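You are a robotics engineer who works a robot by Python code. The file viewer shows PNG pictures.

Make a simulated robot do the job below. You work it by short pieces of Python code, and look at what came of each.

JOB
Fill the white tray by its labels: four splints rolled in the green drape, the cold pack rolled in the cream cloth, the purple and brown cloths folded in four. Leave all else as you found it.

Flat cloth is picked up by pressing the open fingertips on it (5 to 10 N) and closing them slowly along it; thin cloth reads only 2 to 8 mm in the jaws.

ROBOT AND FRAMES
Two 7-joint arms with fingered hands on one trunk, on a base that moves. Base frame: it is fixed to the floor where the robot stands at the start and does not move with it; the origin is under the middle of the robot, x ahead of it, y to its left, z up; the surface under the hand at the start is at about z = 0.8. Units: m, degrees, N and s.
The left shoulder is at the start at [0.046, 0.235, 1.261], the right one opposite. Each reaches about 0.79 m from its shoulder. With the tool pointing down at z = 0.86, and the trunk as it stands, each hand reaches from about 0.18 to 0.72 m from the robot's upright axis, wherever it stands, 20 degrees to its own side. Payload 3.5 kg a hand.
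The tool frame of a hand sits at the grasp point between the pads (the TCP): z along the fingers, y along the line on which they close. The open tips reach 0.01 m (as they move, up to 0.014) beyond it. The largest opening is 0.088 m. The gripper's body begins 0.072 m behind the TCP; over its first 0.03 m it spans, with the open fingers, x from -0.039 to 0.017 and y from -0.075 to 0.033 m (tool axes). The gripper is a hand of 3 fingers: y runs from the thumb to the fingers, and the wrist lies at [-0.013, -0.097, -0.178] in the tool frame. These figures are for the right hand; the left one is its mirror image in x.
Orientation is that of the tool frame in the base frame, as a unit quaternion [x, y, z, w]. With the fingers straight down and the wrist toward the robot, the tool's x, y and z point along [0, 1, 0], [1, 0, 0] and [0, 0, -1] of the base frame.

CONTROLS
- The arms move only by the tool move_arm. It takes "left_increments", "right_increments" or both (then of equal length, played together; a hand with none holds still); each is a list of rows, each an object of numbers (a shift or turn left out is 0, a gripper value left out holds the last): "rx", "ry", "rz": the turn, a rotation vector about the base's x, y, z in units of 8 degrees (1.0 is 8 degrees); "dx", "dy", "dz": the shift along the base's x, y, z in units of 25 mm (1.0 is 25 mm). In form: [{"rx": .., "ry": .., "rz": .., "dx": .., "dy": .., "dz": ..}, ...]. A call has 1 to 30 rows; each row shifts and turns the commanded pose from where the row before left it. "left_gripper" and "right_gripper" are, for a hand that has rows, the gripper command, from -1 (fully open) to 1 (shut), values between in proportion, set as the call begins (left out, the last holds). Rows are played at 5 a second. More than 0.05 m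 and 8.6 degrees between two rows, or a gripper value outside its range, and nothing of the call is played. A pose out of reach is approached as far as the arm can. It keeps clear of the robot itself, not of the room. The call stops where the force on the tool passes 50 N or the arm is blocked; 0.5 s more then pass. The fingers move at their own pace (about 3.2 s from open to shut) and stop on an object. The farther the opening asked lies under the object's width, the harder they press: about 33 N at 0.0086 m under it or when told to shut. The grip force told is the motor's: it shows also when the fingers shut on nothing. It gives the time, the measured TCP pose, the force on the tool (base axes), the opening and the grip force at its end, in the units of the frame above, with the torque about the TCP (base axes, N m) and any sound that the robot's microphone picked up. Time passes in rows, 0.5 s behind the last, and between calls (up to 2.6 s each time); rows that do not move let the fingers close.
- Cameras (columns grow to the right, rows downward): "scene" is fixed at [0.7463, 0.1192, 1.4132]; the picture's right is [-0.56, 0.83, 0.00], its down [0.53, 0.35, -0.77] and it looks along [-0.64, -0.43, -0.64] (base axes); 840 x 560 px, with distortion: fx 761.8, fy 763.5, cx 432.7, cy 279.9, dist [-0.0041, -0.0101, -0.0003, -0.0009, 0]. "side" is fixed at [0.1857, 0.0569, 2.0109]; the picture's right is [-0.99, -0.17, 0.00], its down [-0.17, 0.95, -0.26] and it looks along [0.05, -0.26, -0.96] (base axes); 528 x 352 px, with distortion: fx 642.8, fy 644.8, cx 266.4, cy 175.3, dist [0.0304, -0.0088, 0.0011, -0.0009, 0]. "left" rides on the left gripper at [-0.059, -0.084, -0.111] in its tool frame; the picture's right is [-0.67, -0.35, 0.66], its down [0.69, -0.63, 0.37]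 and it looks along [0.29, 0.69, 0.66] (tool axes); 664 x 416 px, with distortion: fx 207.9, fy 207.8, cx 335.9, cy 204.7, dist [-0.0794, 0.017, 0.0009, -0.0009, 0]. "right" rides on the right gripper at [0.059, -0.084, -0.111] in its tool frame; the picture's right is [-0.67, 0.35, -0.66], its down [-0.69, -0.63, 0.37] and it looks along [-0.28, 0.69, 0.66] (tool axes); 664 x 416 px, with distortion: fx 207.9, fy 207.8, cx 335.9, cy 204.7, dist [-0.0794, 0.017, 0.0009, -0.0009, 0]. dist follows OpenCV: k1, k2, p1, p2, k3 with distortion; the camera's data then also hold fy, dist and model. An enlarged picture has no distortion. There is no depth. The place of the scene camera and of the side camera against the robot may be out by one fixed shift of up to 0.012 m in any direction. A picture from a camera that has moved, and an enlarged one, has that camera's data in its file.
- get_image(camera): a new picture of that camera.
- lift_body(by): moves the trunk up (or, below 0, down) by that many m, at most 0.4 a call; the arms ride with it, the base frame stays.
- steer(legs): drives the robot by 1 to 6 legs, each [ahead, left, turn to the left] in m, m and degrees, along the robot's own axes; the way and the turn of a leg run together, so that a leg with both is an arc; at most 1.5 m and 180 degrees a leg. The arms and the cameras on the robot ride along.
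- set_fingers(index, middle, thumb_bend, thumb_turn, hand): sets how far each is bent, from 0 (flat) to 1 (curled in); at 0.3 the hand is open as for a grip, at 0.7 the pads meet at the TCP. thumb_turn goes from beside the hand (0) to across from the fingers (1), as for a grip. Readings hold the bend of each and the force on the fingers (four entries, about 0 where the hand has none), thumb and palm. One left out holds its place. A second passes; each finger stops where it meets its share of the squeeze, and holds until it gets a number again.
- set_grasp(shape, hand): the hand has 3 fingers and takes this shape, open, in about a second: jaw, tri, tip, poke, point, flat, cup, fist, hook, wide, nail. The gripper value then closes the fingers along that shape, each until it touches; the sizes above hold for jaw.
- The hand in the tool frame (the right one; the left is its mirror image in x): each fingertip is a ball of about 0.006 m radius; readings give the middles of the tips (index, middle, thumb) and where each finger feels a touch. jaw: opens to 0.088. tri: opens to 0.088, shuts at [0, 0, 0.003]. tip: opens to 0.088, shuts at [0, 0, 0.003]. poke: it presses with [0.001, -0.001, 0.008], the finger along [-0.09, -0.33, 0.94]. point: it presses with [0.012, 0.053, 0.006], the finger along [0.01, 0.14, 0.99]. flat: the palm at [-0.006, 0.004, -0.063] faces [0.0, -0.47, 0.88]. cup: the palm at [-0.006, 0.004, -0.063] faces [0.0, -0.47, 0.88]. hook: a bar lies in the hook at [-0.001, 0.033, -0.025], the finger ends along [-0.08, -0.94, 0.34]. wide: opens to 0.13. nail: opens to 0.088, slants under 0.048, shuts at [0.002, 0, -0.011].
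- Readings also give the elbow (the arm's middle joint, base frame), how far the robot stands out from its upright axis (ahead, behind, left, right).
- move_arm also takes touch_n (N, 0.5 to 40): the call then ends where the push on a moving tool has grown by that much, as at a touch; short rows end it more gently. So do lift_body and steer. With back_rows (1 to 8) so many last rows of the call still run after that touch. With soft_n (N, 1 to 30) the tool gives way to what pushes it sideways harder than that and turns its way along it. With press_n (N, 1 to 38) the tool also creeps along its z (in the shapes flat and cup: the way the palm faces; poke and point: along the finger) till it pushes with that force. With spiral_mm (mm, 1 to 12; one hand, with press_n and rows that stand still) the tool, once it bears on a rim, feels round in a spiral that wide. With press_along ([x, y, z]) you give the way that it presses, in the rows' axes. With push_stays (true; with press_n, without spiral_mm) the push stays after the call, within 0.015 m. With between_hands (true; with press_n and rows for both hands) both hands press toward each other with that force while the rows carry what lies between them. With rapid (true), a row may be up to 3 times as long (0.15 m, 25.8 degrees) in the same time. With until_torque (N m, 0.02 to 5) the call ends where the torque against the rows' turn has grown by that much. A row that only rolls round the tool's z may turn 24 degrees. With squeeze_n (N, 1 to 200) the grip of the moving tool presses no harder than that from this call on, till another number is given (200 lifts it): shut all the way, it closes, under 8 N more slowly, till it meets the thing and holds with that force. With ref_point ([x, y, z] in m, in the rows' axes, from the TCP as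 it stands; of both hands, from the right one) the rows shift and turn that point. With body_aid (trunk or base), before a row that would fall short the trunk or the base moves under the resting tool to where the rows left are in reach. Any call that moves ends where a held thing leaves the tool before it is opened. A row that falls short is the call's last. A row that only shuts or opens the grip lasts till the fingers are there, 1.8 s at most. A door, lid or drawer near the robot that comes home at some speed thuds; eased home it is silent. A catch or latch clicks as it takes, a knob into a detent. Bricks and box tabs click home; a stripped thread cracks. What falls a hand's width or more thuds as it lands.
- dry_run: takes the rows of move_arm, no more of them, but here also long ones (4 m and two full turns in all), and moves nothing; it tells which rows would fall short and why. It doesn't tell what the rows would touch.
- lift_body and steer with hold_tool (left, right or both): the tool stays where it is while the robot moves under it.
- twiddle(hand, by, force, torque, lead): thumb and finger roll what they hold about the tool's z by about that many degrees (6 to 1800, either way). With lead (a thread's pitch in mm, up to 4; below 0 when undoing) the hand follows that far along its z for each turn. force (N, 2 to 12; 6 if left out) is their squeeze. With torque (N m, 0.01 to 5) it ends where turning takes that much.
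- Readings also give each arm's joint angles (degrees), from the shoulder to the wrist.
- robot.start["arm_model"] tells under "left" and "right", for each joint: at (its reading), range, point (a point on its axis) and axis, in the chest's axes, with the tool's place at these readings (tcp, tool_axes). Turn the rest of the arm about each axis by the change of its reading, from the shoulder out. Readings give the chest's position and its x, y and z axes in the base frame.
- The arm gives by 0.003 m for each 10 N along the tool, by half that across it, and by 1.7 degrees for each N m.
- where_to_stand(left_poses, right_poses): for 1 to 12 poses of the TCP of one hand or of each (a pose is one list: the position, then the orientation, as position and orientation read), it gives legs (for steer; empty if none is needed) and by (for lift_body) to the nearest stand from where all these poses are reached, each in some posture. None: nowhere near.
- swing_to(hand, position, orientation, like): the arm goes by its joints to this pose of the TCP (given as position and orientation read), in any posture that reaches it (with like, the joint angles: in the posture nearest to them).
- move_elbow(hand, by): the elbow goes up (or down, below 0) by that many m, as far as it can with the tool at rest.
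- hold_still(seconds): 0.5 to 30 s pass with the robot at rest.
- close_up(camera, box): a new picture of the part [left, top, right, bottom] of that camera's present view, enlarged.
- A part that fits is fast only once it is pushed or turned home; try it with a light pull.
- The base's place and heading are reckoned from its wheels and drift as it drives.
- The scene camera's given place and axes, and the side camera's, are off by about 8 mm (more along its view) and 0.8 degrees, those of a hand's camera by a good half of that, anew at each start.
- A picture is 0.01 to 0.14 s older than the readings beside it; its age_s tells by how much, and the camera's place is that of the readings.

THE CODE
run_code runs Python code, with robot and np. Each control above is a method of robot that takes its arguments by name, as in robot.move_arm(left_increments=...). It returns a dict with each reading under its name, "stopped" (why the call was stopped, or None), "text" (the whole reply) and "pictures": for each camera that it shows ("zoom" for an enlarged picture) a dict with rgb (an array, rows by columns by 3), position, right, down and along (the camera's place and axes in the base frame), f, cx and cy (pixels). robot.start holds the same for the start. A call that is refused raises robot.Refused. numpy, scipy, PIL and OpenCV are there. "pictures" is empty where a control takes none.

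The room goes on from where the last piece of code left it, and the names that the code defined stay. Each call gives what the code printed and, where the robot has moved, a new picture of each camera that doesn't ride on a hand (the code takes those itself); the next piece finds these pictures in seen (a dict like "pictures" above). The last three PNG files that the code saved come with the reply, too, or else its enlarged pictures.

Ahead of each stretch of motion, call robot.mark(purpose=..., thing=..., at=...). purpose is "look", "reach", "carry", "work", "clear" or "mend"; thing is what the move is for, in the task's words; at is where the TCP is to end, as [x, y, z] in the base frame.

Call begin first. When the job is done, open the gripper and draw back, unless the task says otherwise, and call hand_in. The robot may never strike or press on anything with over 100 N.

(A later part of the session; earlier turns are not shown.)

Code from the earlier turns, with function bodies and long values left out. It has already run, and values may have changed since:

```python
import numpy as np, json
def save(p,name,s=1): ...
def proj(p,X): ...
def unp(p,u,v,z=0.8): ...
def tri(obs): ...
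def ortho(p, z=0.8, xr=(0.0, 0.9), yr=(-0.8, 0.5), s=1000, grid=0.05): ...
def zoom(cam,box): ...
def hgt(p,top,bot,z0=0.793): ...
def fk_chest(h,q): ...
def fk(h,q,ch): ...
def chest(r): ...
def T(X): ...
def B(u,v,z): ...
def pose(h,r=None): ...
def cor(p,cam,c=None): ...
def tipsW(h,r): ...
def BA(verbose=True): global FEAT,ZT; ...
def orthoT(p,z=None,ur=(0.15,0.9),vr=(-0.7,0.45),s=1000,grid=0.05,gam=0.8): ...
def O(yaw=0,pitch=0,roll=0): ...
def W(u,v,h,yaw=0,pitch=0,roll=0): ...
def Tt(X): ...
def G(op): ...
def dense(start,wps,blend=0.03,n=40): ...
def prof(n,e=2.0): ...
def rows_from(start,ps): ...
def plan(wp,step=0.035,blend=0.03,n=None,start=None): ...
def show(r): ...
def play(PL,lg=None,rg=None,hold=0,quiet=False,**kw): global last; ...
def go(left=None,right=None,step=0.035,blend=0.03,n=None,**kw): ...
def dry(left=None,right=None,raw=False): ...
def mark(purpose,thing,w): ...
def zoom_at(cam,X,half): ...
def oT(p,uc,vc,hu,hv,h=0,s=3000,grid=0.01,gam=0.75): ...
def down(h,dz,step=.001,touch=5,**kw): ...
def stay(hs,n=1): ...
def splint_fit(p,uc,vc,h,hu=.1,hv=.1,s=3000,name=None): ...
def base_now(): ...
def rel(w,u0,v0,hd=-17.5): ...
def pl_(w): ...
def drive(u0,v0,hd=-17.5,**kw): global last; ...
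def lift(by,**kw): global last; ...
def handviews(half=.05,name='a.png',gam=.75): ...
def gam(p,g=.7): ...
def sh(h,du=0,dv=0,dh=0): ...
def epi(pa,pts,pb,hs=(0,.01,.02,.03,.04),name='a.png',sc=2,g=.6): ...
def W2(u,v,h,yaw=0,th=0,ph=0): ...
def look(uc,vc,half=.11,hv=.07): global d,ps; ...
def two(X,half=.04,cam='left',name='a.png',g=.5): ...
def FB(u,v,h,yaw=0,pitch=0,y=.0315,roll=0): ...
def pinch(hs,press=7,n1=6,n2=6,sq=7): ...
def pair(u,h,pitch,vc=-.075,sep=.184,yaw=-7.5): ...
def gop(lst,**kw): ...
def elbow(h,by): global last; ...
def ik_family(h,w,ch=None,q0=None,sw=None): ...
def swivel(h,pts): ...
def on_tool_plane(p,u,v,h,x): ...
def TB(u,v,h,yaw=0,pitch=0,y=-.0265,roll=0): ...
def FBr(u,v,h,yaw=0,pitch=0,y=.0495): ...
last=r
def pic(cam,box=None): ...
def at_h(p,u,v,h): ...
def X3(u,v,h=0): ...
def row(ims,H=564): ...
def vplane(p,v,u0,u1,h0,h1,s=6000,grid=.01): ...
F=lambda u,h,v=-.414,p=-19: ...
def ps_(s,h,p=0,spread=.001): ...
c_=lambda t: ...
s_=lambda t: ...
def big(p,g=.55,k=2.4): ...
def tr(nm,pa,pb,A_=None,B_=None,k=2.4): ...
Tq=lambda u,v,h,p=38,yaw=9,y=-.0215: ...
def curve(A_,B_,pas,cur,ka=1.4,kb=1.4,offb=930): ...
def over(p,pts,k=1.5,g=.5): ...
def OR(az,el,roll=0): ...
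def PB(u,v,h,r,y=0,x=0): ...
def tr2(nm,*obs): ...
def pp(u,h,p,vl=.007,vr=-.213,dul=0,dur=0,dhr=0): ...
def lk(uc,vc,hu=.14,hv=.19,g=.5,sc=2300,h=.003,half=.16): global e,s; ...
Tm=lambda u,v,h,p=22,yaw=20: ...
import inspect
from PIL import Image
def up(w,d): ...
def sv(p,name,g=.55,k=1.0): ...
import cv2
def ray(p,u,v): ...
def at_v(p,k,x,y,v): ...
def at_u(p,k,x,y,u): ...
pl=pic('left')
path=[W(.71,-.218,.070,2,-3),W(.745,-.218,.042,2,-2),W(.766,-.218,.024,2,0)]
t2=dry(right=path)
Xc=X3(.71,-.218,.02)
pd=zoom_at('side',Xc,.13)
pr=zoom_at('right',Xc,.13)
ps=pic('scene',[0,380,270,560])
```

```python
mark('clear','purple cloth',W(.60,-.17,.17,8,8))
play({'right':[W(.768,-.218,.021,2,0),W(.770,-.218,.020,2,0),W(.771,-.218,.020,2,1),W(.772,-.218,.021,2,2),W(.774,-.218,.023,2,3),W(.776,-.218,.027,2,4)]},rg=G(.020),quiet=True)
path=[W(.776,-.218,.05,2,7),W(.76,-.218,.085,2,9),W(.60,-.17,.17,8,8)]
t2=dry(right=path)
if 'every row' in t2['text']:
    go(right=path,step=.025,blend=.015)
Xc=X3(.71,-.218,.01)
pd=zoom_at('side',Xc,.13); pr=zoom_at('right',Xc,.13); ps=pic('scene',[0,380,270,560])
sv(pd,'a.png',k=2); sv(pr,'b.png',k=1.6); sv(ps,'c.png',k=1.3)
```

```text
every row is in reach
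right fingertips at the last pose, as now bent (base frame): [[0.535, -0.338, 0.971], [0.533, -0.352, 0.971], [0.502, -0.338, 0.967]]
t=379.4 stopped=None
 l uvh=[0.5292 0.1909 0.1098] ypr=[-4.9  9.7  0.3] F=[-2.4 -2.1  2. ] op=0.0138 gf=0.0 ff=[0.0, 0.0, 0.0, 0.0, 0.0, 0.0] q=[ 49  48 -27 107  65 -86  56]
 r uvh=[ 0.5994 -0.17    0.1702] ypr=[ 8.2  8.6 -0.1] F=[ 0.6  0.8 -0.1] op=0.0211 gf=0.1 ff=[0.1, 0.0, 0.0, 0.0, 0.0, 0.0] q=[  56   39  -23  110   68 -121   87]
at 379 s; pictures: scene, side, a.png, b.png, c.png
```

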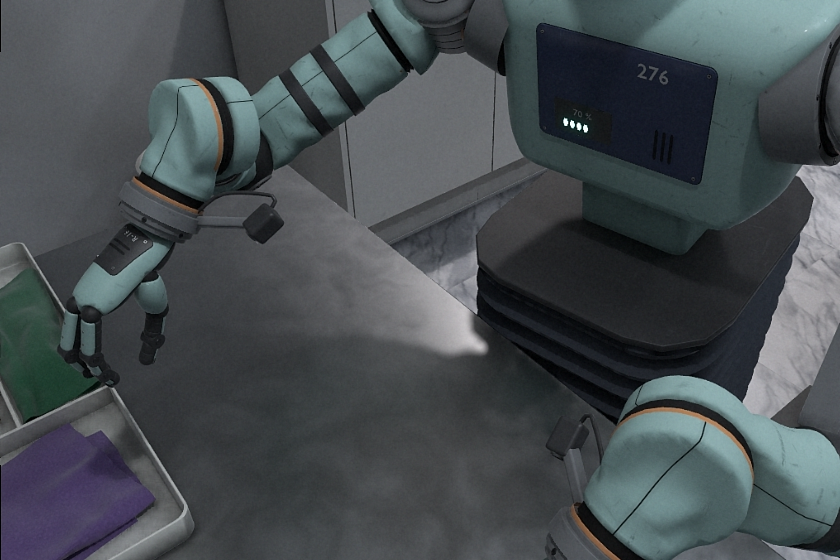

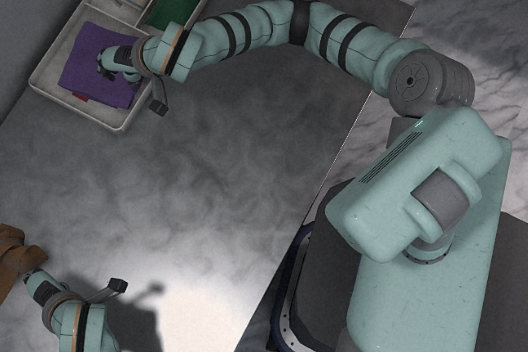

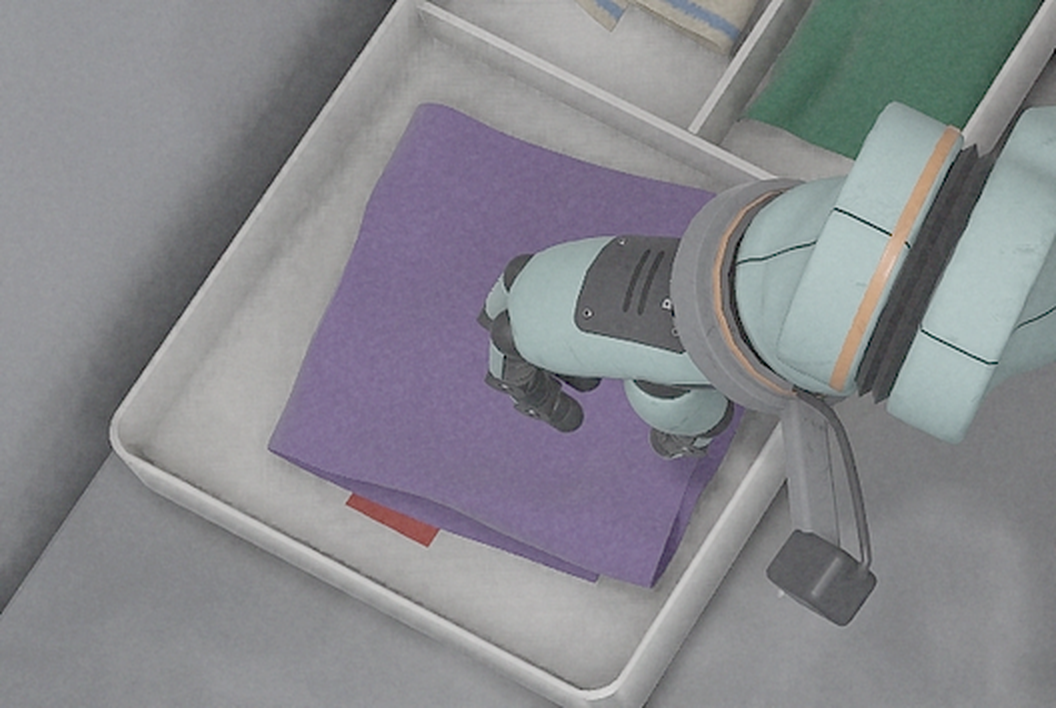

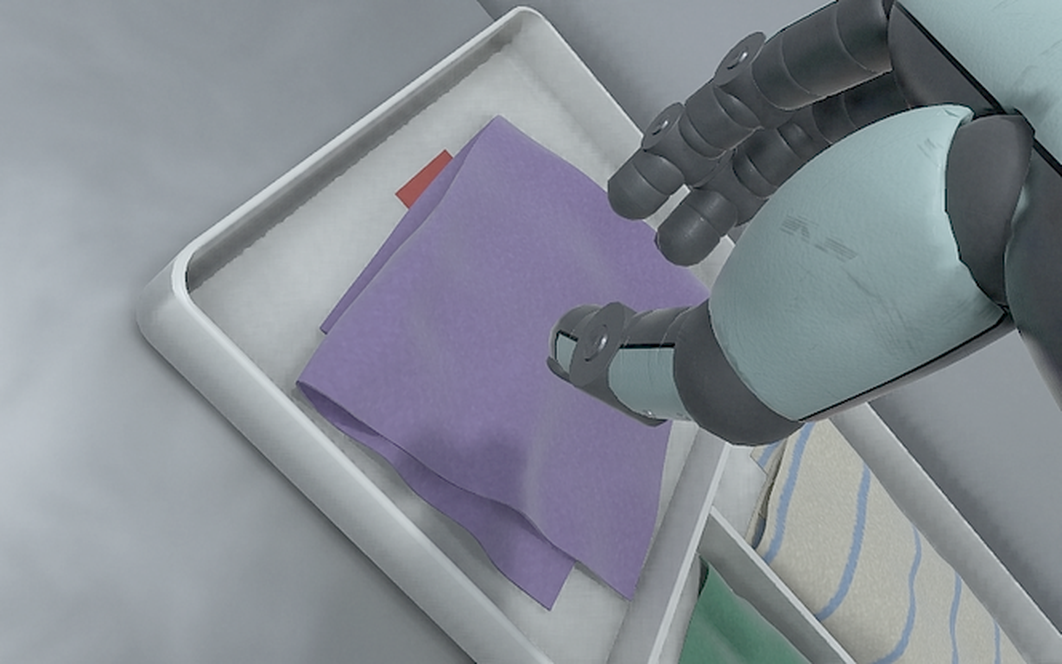

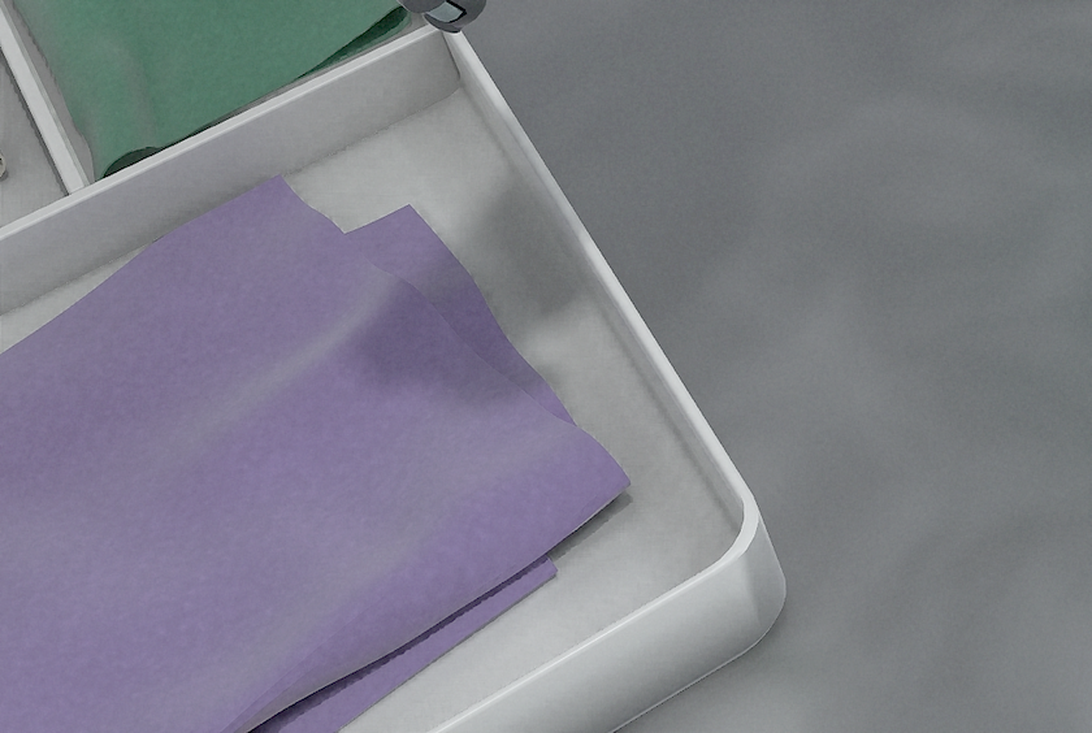

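```python
tr2('top corner',(pr,1.6,630,601),(ps,1.3,281,176))
tr2('second corner',(pr,1.6,550,610),(ps,1.3,410,205))
tr2('top fold corner',(pr,1.6,297,382),(ps,1.3,631,485))
tr2('bottom fold corner',(pr,1.6,321,330),(ps,1.3,556,573))
print('crest L',at_h(pd,268/2,448/2,.008),'crest R',at_h(pd,420/2,104/2,.012))
pr_=zoom_at('right',X3(.69,-.305,.01),.07); sv(pr_,'a.png',k=1.6)
pl=zoom_at('left',X3(.70,.23,.01),.14); sv(pl,'b.png',k=1.6)
pr2=zoom_at('right',X3(.70,.23,.01),.16); sv(pr2,'c.png',k=1.6)
```

```text
top corner [ 0.6553 -0.3145  0.0028] [0.0003 0.0003]
second corner [ 6.324e-01 -2.856e-01  5.000e-04] [0.0005 0.0005]
top fold corner [ 0.6224 -0.1621  0.0089] [0.0007 0.0007]
bottom fold corner [ 0.6445 -0.1568  0.0009] [0.0009 0.0009]
crest L [ 0.77690732 -0.1434724   0.008     ] crest R [ 0.7998464  -0.28652295  0.012     ]
at 379 s; pictures: a.png, b.png, c.png
```

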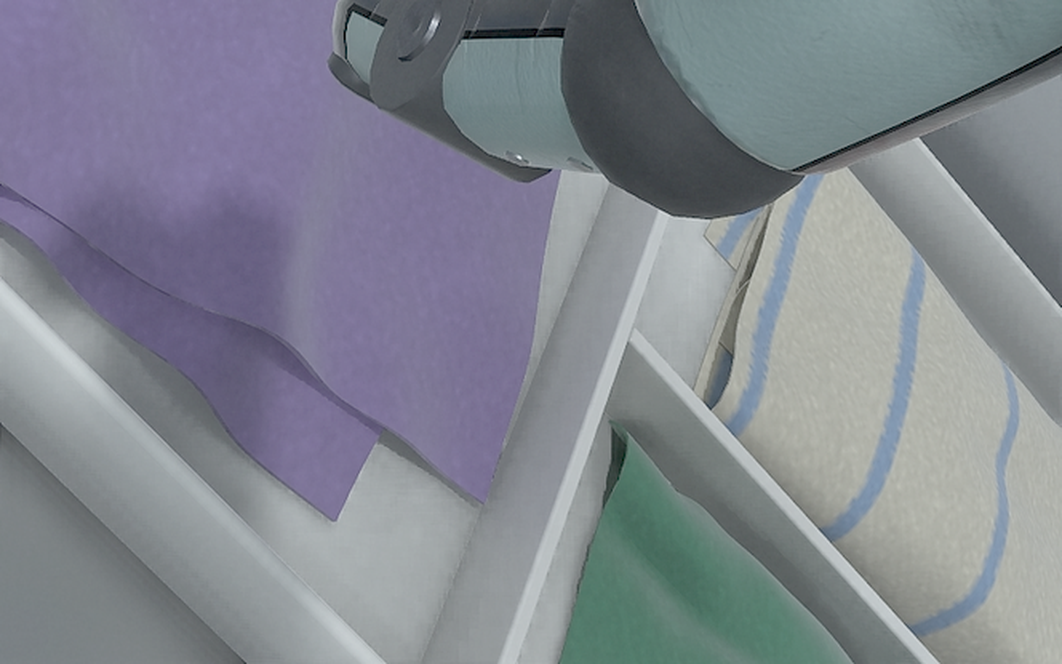

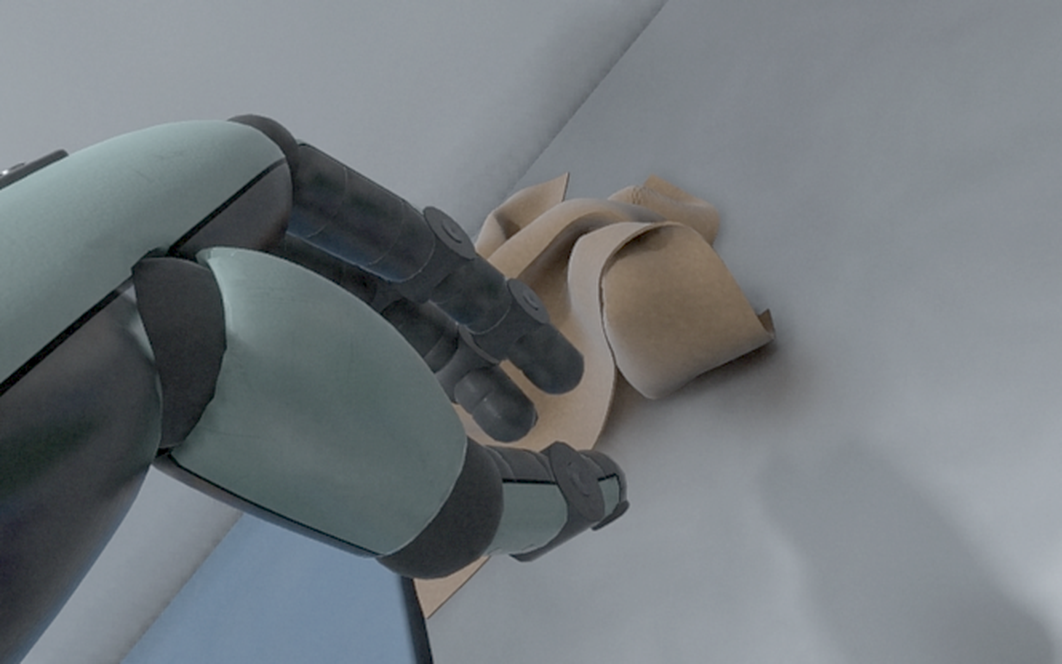

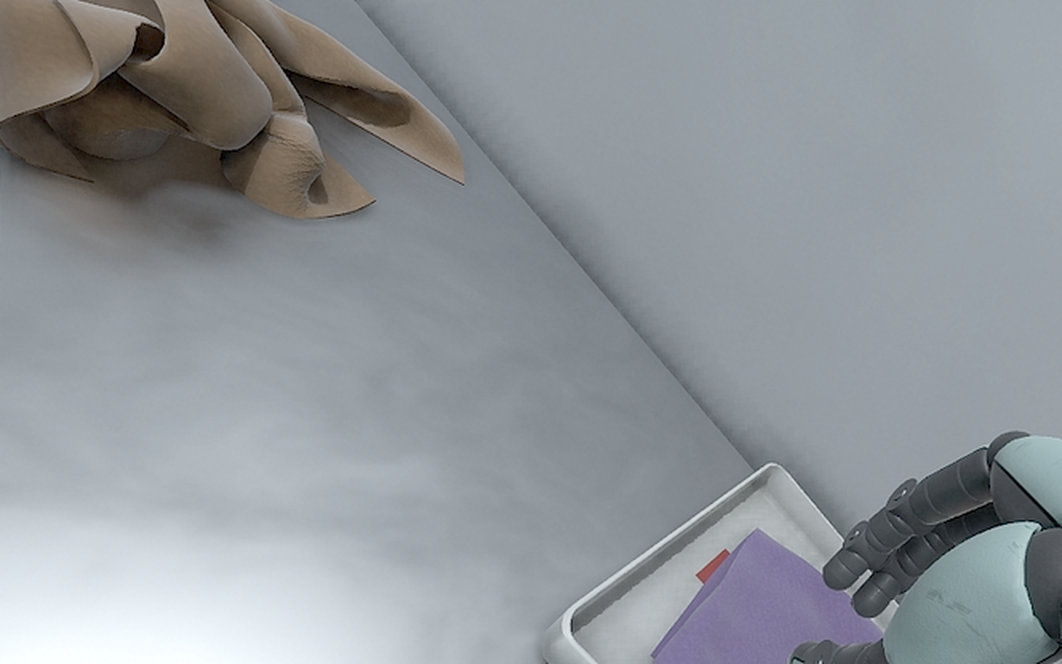

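```python
XA=X3(.63,.165,.015)
al=zoom_at('left',XA,.05); ar=zoom_at('right',XA,.06); ad=zoom_at('side',X3(.63,.17,.015),.07)
sv(al,'a.png',.5,1.6); sv(ar,'b.png',.5,1.6); sv(ad,'c.png',.5,2)
print(al['rgb'].shape,ar['rgb'].shape,ad['rgb'].shape)
```

```text
(415, 664, 3) (415, 664, 3) (354, 528, 3)
at 379 s; pictures: a.png, b.png, c.png
```

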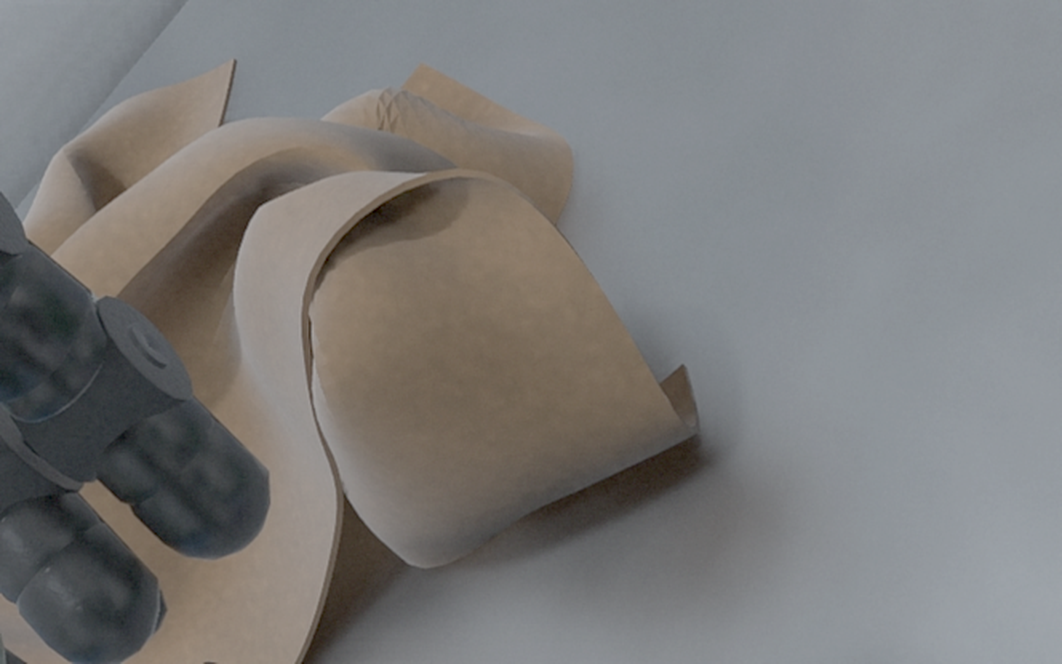

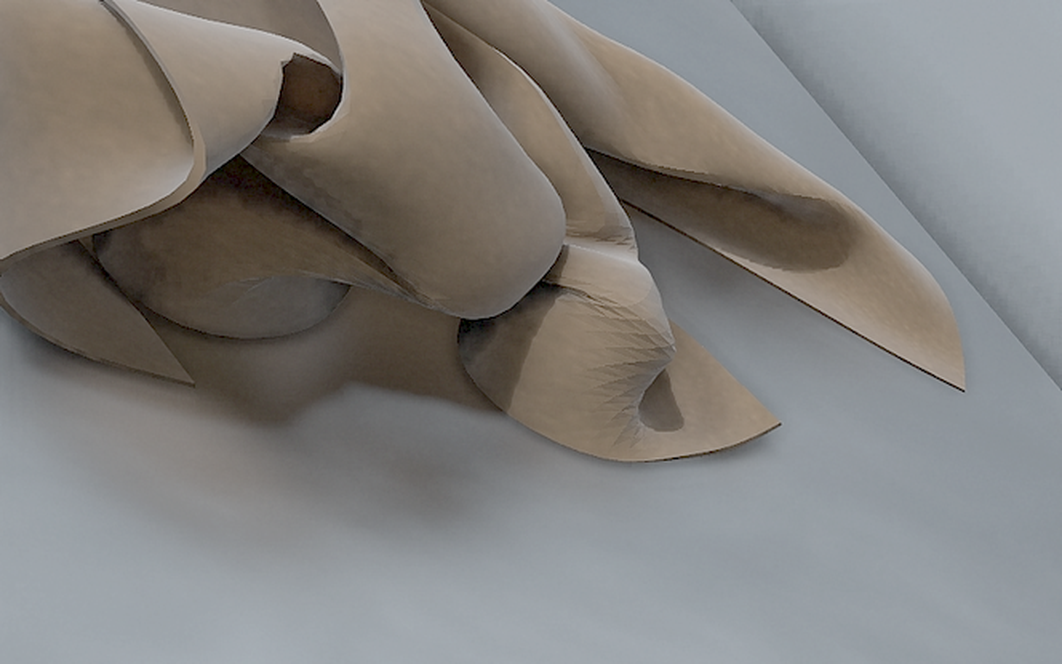

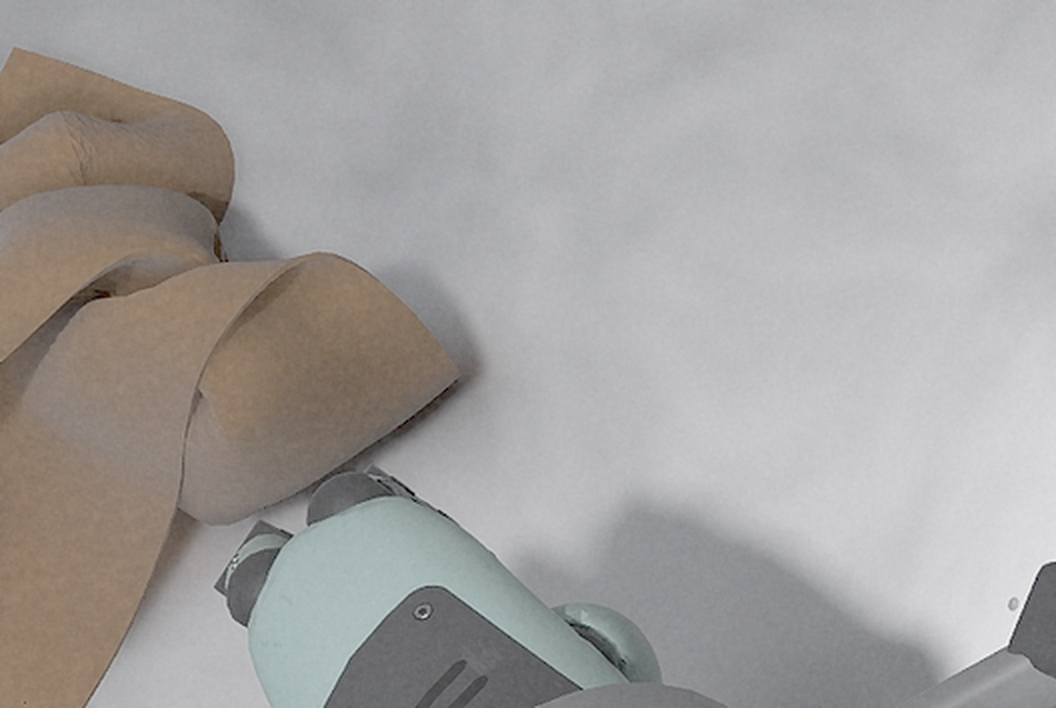

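```python
tr2('A',(al,1.6,684,365),(ar,1.6,194,386))
tr2('A bend',(al,1.6,697,435),(ad,2,459,380))
tr2('B',(al,1.6,423,65),(ar,1.6,780,424))
tr2('B',(ad,2,15,48),(ar,1.6,780,424))
tr2('C',(al,1.6,235,60),(ar,1.6,965,391))
tr2('B bunch top',(al,1.6,385,92),(ar,1.6,672,348))
tr2('B bunch top',(ad,2,68,112),(ar,1.6,672,348))
tr2('C cone',(al,1.6,62,152),(ar,1.6,848,198))
print(at_h(ad,225/2,125/2,.003),at_h(ad,150/2,92/2,.003),at_h(ad,0,88/2,.003))
print(at_h(ar,700/1.6,335/1.6,.003),at_h(ar,630/1.6,461/1.6,.003),at_h(ar,510/1.6,415/1.6,.003))
bl=zoom_at('left',X3(.75,.17,.015),.05); br=zoom_at('right',X3(.76,.17,.015),.05)
sv(bl,'a.png',.5,1.6); sv(br,'b.png',.5,1.6)
cl=zoom_at('left',X3(.63,.33,0.0),.07); sv(cl,'c.png',.5,1.6)
```

```text
A [ 0.6163  0.1524 -0.0009] [0.0008 0.0008]
A bend [0.6034 0.1587 0.0019] [0. 0.]
B [0.7132 0.1446 0.007 ] [0.0002 0.0002]
B [0.715  0.1446 0.0069] [0.0017 0.0017]
C [ 0.7883  0.1725 -0.002 ] [0.0002 0.0002]
B bunch top [0.693  0.1521 0.0217] [0.0014 0.0014]
B bunch top [0.6921 0.1497 0.0225] [0.001 0.001]
C cone [0.7749 0.2116 0.0252] [0.001 0.001]
[0.6724388  0.13745165 0.003     ] [0.68948373 0.13889359 0.003     ] [0.7165883  0.15234832 0.003     ]
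[0.71664599 0.17689063 0.003     ] [0.67350192 0.13380007 0.003     ] [0.65868963 0.1455121  0.003     ]
at 379 s; pictures: a.png, b.png, c.png
```

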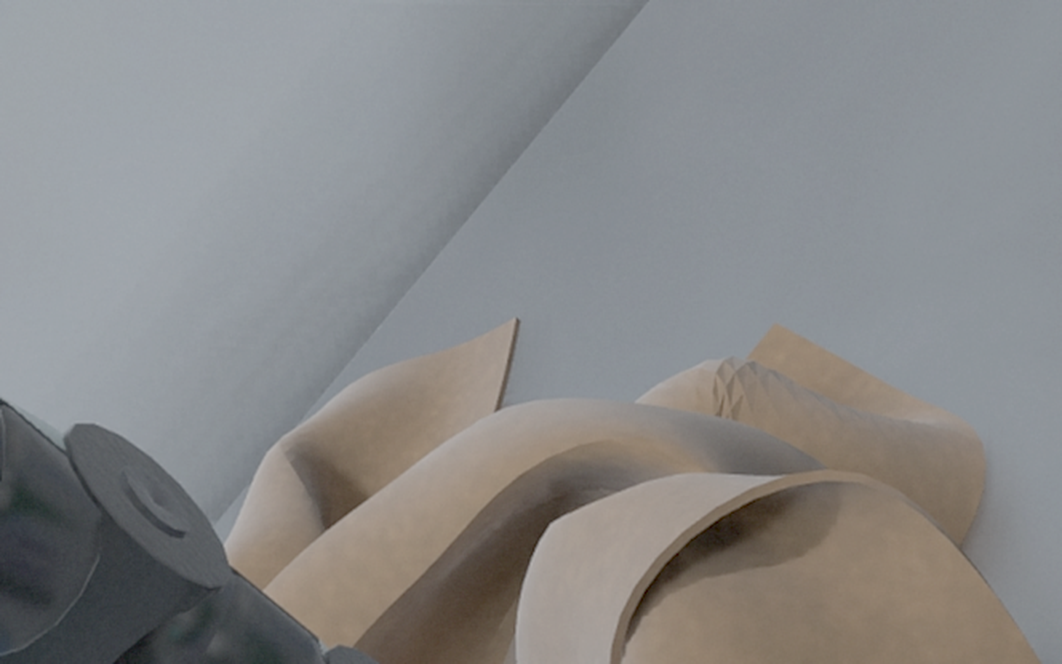

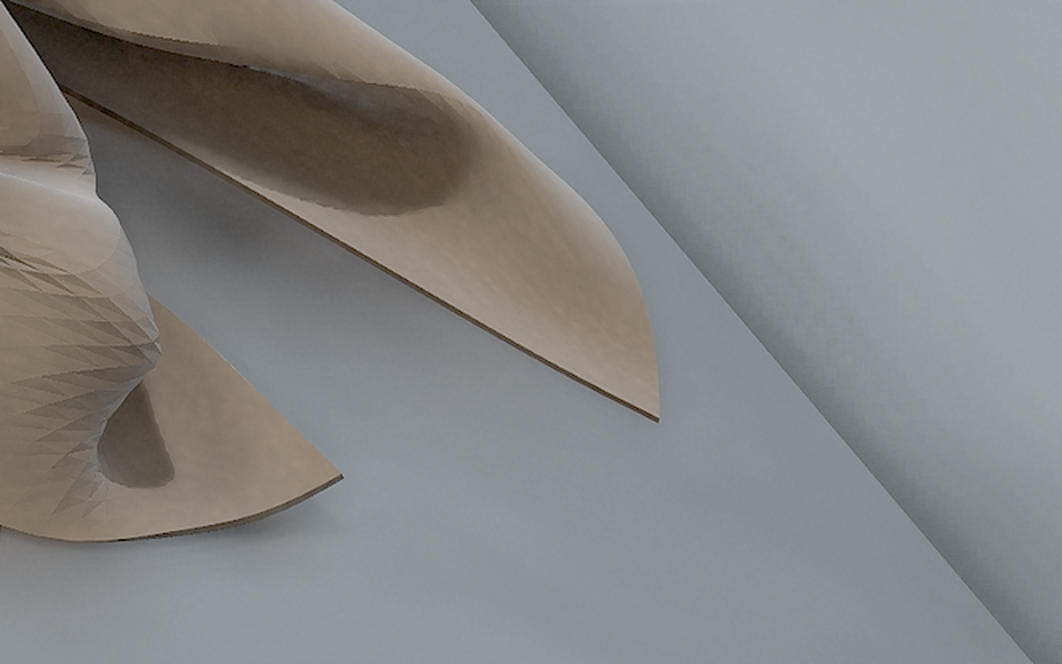

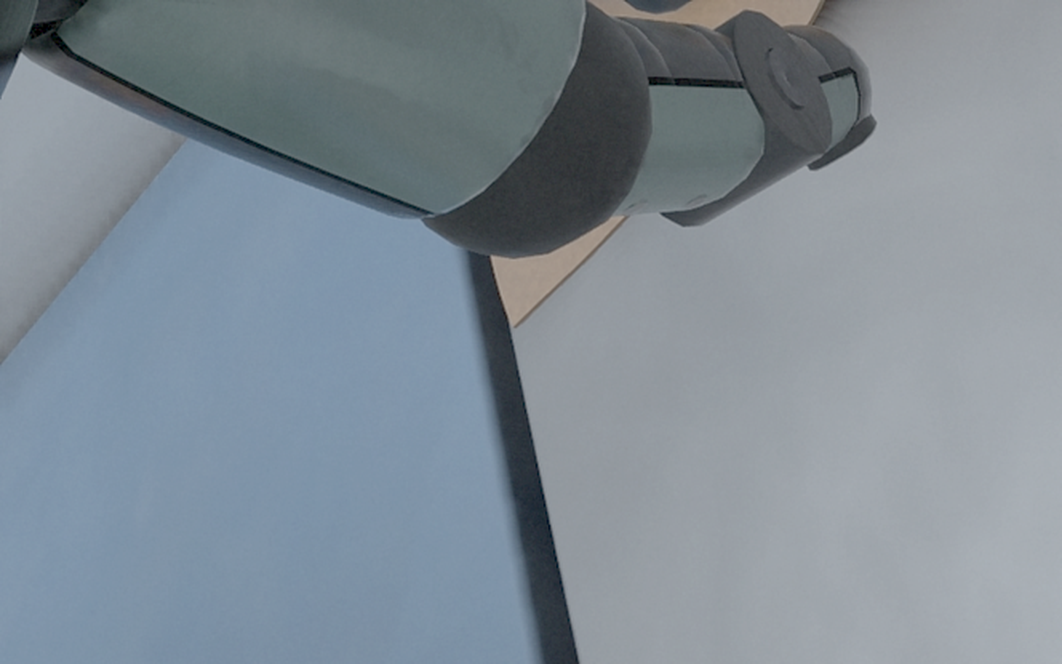

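```python
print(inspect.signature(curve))
print('D',at_h(cl,515/1.6,325/1.6,.002),at_h(cl,490/1.6,257/1.6,.002),at_h(cl,628/1.6,218/1.6,.002),at_h(cl,820/1.6,15/1.6,.002),'edge',at_h(cl,578/1.6,664/1.6,0))
ptsA=[(459,380),(420,325),(380,285),(330,253),(290,268),(240,318),(205,370),(187,425),(181,490),(165,550),(130,630),(90,700)]
curveB=[(697,435),(660,385),(610,300),(560,228),(510,188),(460,172),(420,178),(370,205),(330,245),(308,290),(304,340),(314,410),(336,480),(336,540),(322,605),(298,662)]
try:
    curve(ad,al,ptsA,curveB,2,1.6)
except Exception as e: print(e)
st=robot.start['pictures']; print(st.keys())
for c in st:
    print(c,Tt(np.array(st[c]['position'])))
sv(st['left'],'a.png',.55,2)
sv(pic('left'),'b.png',.55,2)
```

```text
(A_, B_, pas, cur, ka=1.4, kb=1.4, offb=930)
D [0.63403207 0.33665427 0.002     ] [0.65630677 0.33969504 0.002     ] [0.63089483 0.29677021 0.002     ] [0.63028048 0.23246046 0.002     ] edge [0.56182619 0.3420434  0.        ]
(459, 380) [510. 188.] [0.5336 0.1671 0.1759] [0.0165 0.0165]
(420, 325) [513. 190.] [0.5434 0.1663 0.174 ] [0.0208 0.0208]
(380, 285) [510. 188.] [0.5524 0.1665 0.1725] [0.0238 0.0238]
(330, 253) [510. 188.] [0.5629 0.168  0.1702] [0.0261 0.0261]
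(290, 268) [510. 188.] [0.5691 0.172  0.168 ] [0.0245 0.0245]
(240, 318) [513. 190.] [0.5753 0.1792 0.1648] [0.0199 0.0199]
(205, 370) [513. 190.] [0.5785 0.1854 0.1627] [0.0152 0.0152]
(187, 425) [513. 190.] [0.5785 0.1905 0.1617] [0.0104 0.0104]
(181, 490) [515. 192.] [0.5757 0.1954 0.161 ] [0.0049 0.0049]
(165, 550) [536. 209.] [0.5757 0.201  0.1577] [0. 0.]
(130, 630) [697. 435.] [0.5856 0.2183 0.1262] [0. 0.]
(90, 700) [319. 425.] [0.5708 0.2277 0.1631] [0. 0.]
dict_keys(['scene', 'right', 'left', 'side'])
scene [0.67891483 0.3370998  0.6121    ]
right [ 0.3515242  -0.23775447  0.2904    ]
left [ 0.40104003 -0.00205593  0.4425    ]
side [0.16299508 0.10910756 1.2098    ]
at 379 s; pictures: a.png, b.png
```

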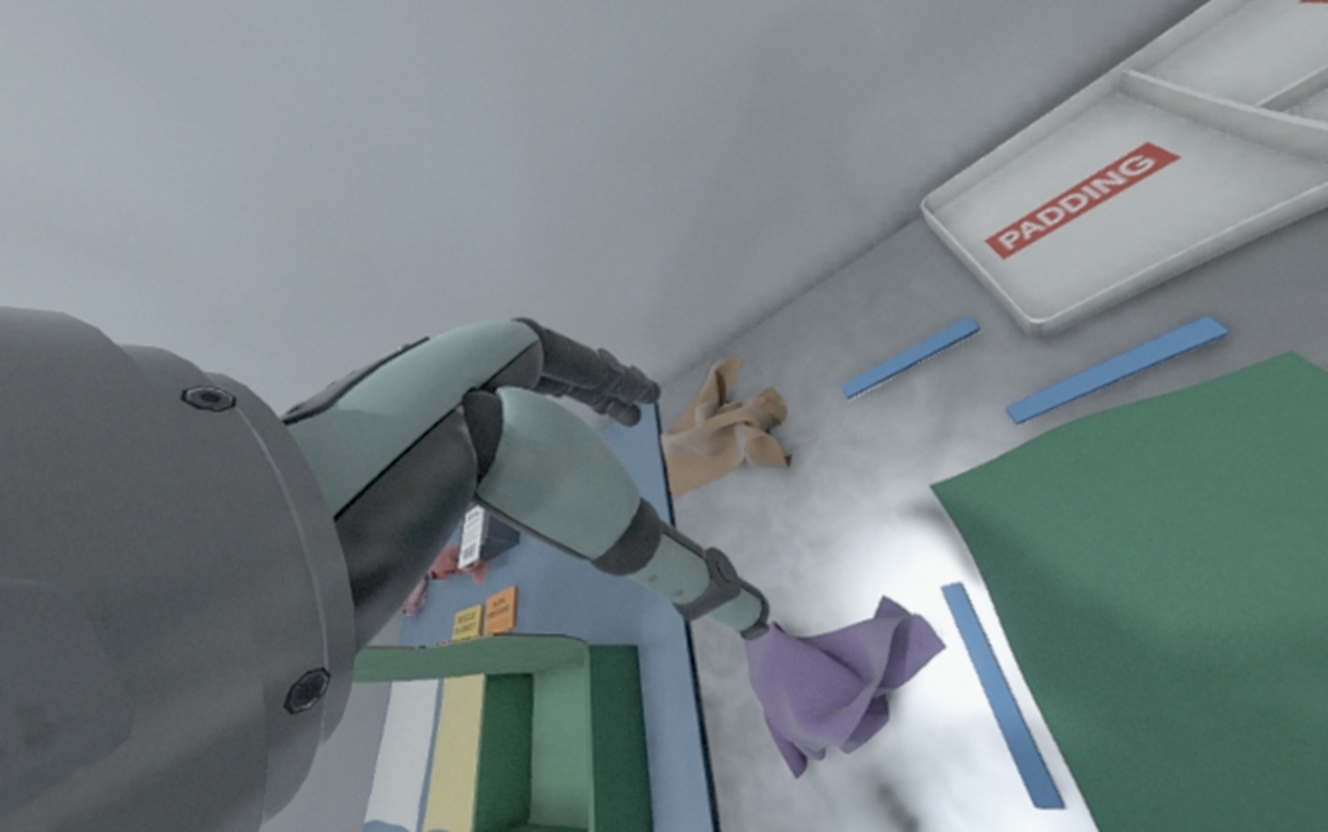

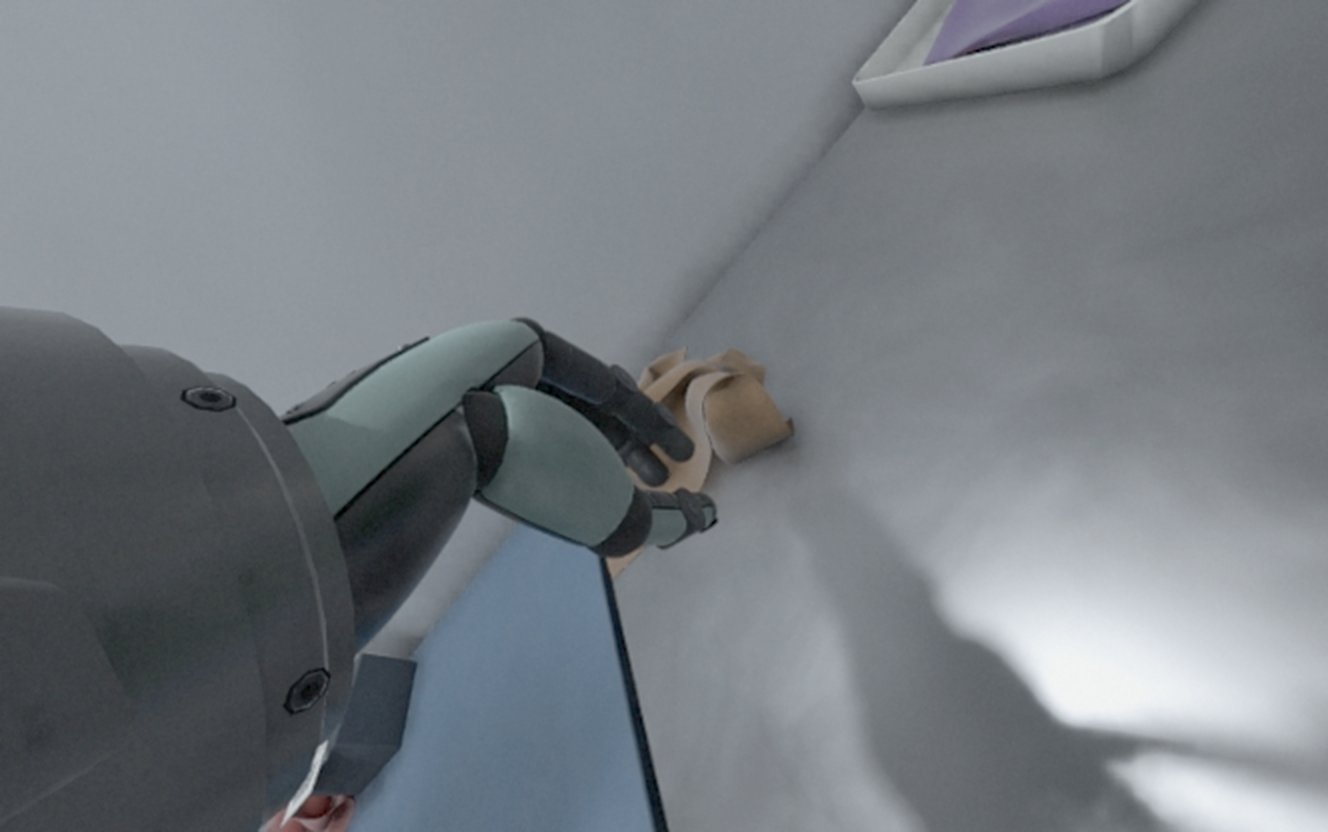

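```python
curve(ad,al,ptsA,curveB,2,1.6,0)
p0=st['left']; im=Image.fromarray((255*(p0['rgb']/255.)**.55).astype(np.uint8)).crop((315,165,415,260)).resize((1000,950),Image.LANCZOS); im.save('a.png')
print(at_h(p0,672/2,496/2,.002),at_h(p0,664/2,436/2,.002))
for nm,xy in [('C edge',(60,85)),('C edge',(350,247)),('C edge',(520,345)),('C',(659,421))]: print(nm,at_h(br,xy[0]/1.6,xy[1]/1.6,-.001))
curve(br,bl,[(659,421),(655,340),(635,270),(600,215),(540,162),(470,100),(400,45),(340,0)],[(517,319),(480,335),(430,354),(390,367),(350,385),(315,410),(280,440),(255,470),(238,520),(225,545)],1.6,1.6,0)
```

```text
(459, 380) [697. 435.] [0.6034 0.1587 0.0019] [0. 0.]
(420, 325) [615. 309.] [0.6065 0.1522 0.0279] [0. 0.]
(380, 285) [565. 236.] [0.6142 0.149  0.037 ] [0. 0.]
(330, 253) [560. 228.] [0.6314 0.1489 0.024 ] [0.0003 0.0003]
(290, 268) [631. 336.] [ 0.6571  0.1567 -0.0275] [0. 0.]
(240, 318) [357. 218.] [0.6267 0.166  0.057 ] [0. 0.]
(205, 370) [311. 283.] [0.6281 0.1777 0.0545] [0. 0.]
(187, 425) [308. 366.] [0.6295 0.1886 0.0439] [0.0001 0.0001]
(181, 490) [335. 476.] [0.6315 0.2012 0.0238] [0.0001 0.0001]
(165, 550) [332. 557.] [0.6325 0.2133 0.0117] [0. 0.]
(130, 630) [303. 650.] [0.634  0.2306 0.0011] [0.0001 0.0001]
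(90, 700) [298. 662.] [ 0.6398  0.2417 -0.0085] [0.0056 0.0056]
[0.64421233 0.34490985 0.002     ] [0.7464379  0.34397442 0.002     ]
C edge [ 0.7315304   0.22772185 -0.001     ]
C edge [ 0.75620893  0.20302456 -0.001     ]
C edge [ 0.7721838   0.18576977 -0.001     ]
C [ 0.78729332  0.17131128 -0.001     ]
(659, 421) [517. 319.] [ 0.7884  0.1724 -0.0021] [0.0001 0.0001]
(655, 340) [422. 357.] [0.7989 0.1885 0.0017] [0.0001 0.0001]
(635, 270) [354. 383.] [0.8022 0.1997 0.0069] [0.0001 0.0001]
(600, 215) [309. 415.] [0.8015 0.2087 0.01  ] [0. 0.]
(540, 162) [291. 431.] [0.7905 0.2108 0.0164] [0. 0.]
(470, 100) [267. 456.] [0.7801 0.2147 0.0222] [0. 0.]
(400, 45) [226. 544.] [0.7813 0.2313 0.0171] [0. 0.]
(340, 0) [228. 540.] [0.7679 0.2274 0.0247] [0.0004 0.0004]
at 379 s; pictures: a.png
```

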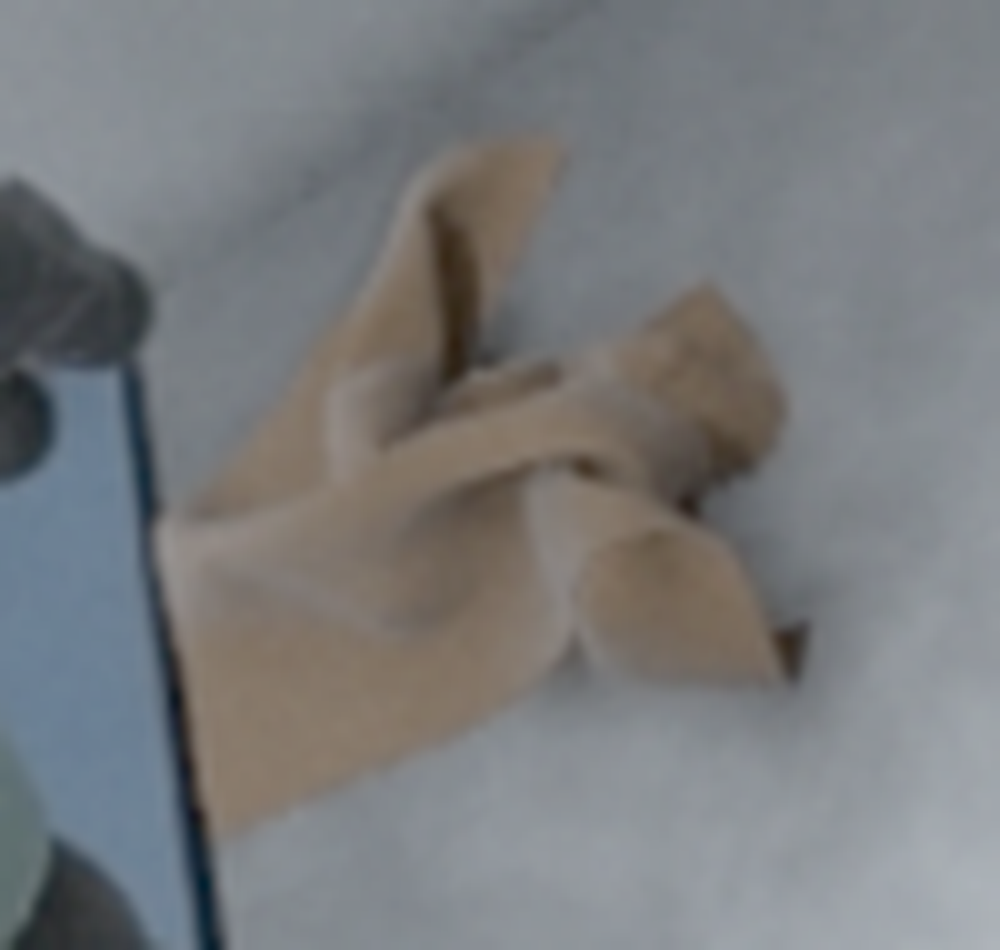

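```python
tr2('hump end',(ad,2,218,525),(al,1.6,425,567))
op=.038; yb=-(op/2+.0065)
pre=[FB(.585,.212,.03,6,38,yb),FB(.612,.214,.0085,10,43,yb)]
ins=[FB(.650,.215,.0085,10,43,yb),FB(.653,.24,.0085,10,43,yb),FB(.654,.315,.0085,10,43,yb)]
print([Tt(w[0]).round(3) for w in pre+ins])
t=dry(left=pre+ins)
if 'every row' in t['text']:
    mark('reach','brown cloth',ins[-1])
    go(left=pre,step=.02,blend=.015,lg=G(op))
    print(Tt(np.array(last['left_elbow'])),tipsW('left',last))
    pl=zoom_at('left',X3(.635,.214,.012),.05); sv(pl,'a.png',.5,1.6)
    pd=zoom_at('side',X3(.625,.20,.012),.06); sv(pd,'b.png',.5,2)
    sv(pic('right'),'c.png',.55,2)
```

```text
hump end [ 0.6321  0.206  -0.0045] [0.0004 0.0004]
[array([0.603, 0.214, 0.048]), array([0.628, 0.217, 0.028]), array([0.666, 0.218, 0.028]), array([0.669, 0.243, 0.028]), array([0.67 , 0.318, 0.028])]
every row is in reach
left fingertips at the last pose, as now bent (base frame): [[0.744, 0.098, 0.834], [0.746, 0.112, 0.834], [0.725, 0.105, 0.816]]
t=382.9 stopped=None
 l uvh=[0.6291 0.2176 0.0265] ypr=[10.5 42.8 -0.3] F=[-1.1  0.8  0.8] op=0.0365 gf=0.1 ff=[0.0, 0.1, 0.0, 0.0, 0.0, 0.0] q=[ 36  22 -19  82 -13 -35  60]
 r uvh=[ 0.5995 -0.17    0.1704] ypr=[ 8.2  8.5 -0.1] F=[ 0.7  0.5 -0.1] op=0.0211 gf=0.0 ff=[0.0, 0.1, 0.0, 0.1, 0.1, 0.1] q=[  56   38  -23  110   68 -121   88]
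[0.15287408 0.24862124 0.0729    ] [[0.6822794  0.0122538  0.84213433]
 [0.68438905 0.02781134 0.84192859]
 [0.64676904 0.02167259 0.80946706]]
at 383 s; pictures: scene, side, a.png, b.png, c.png
```

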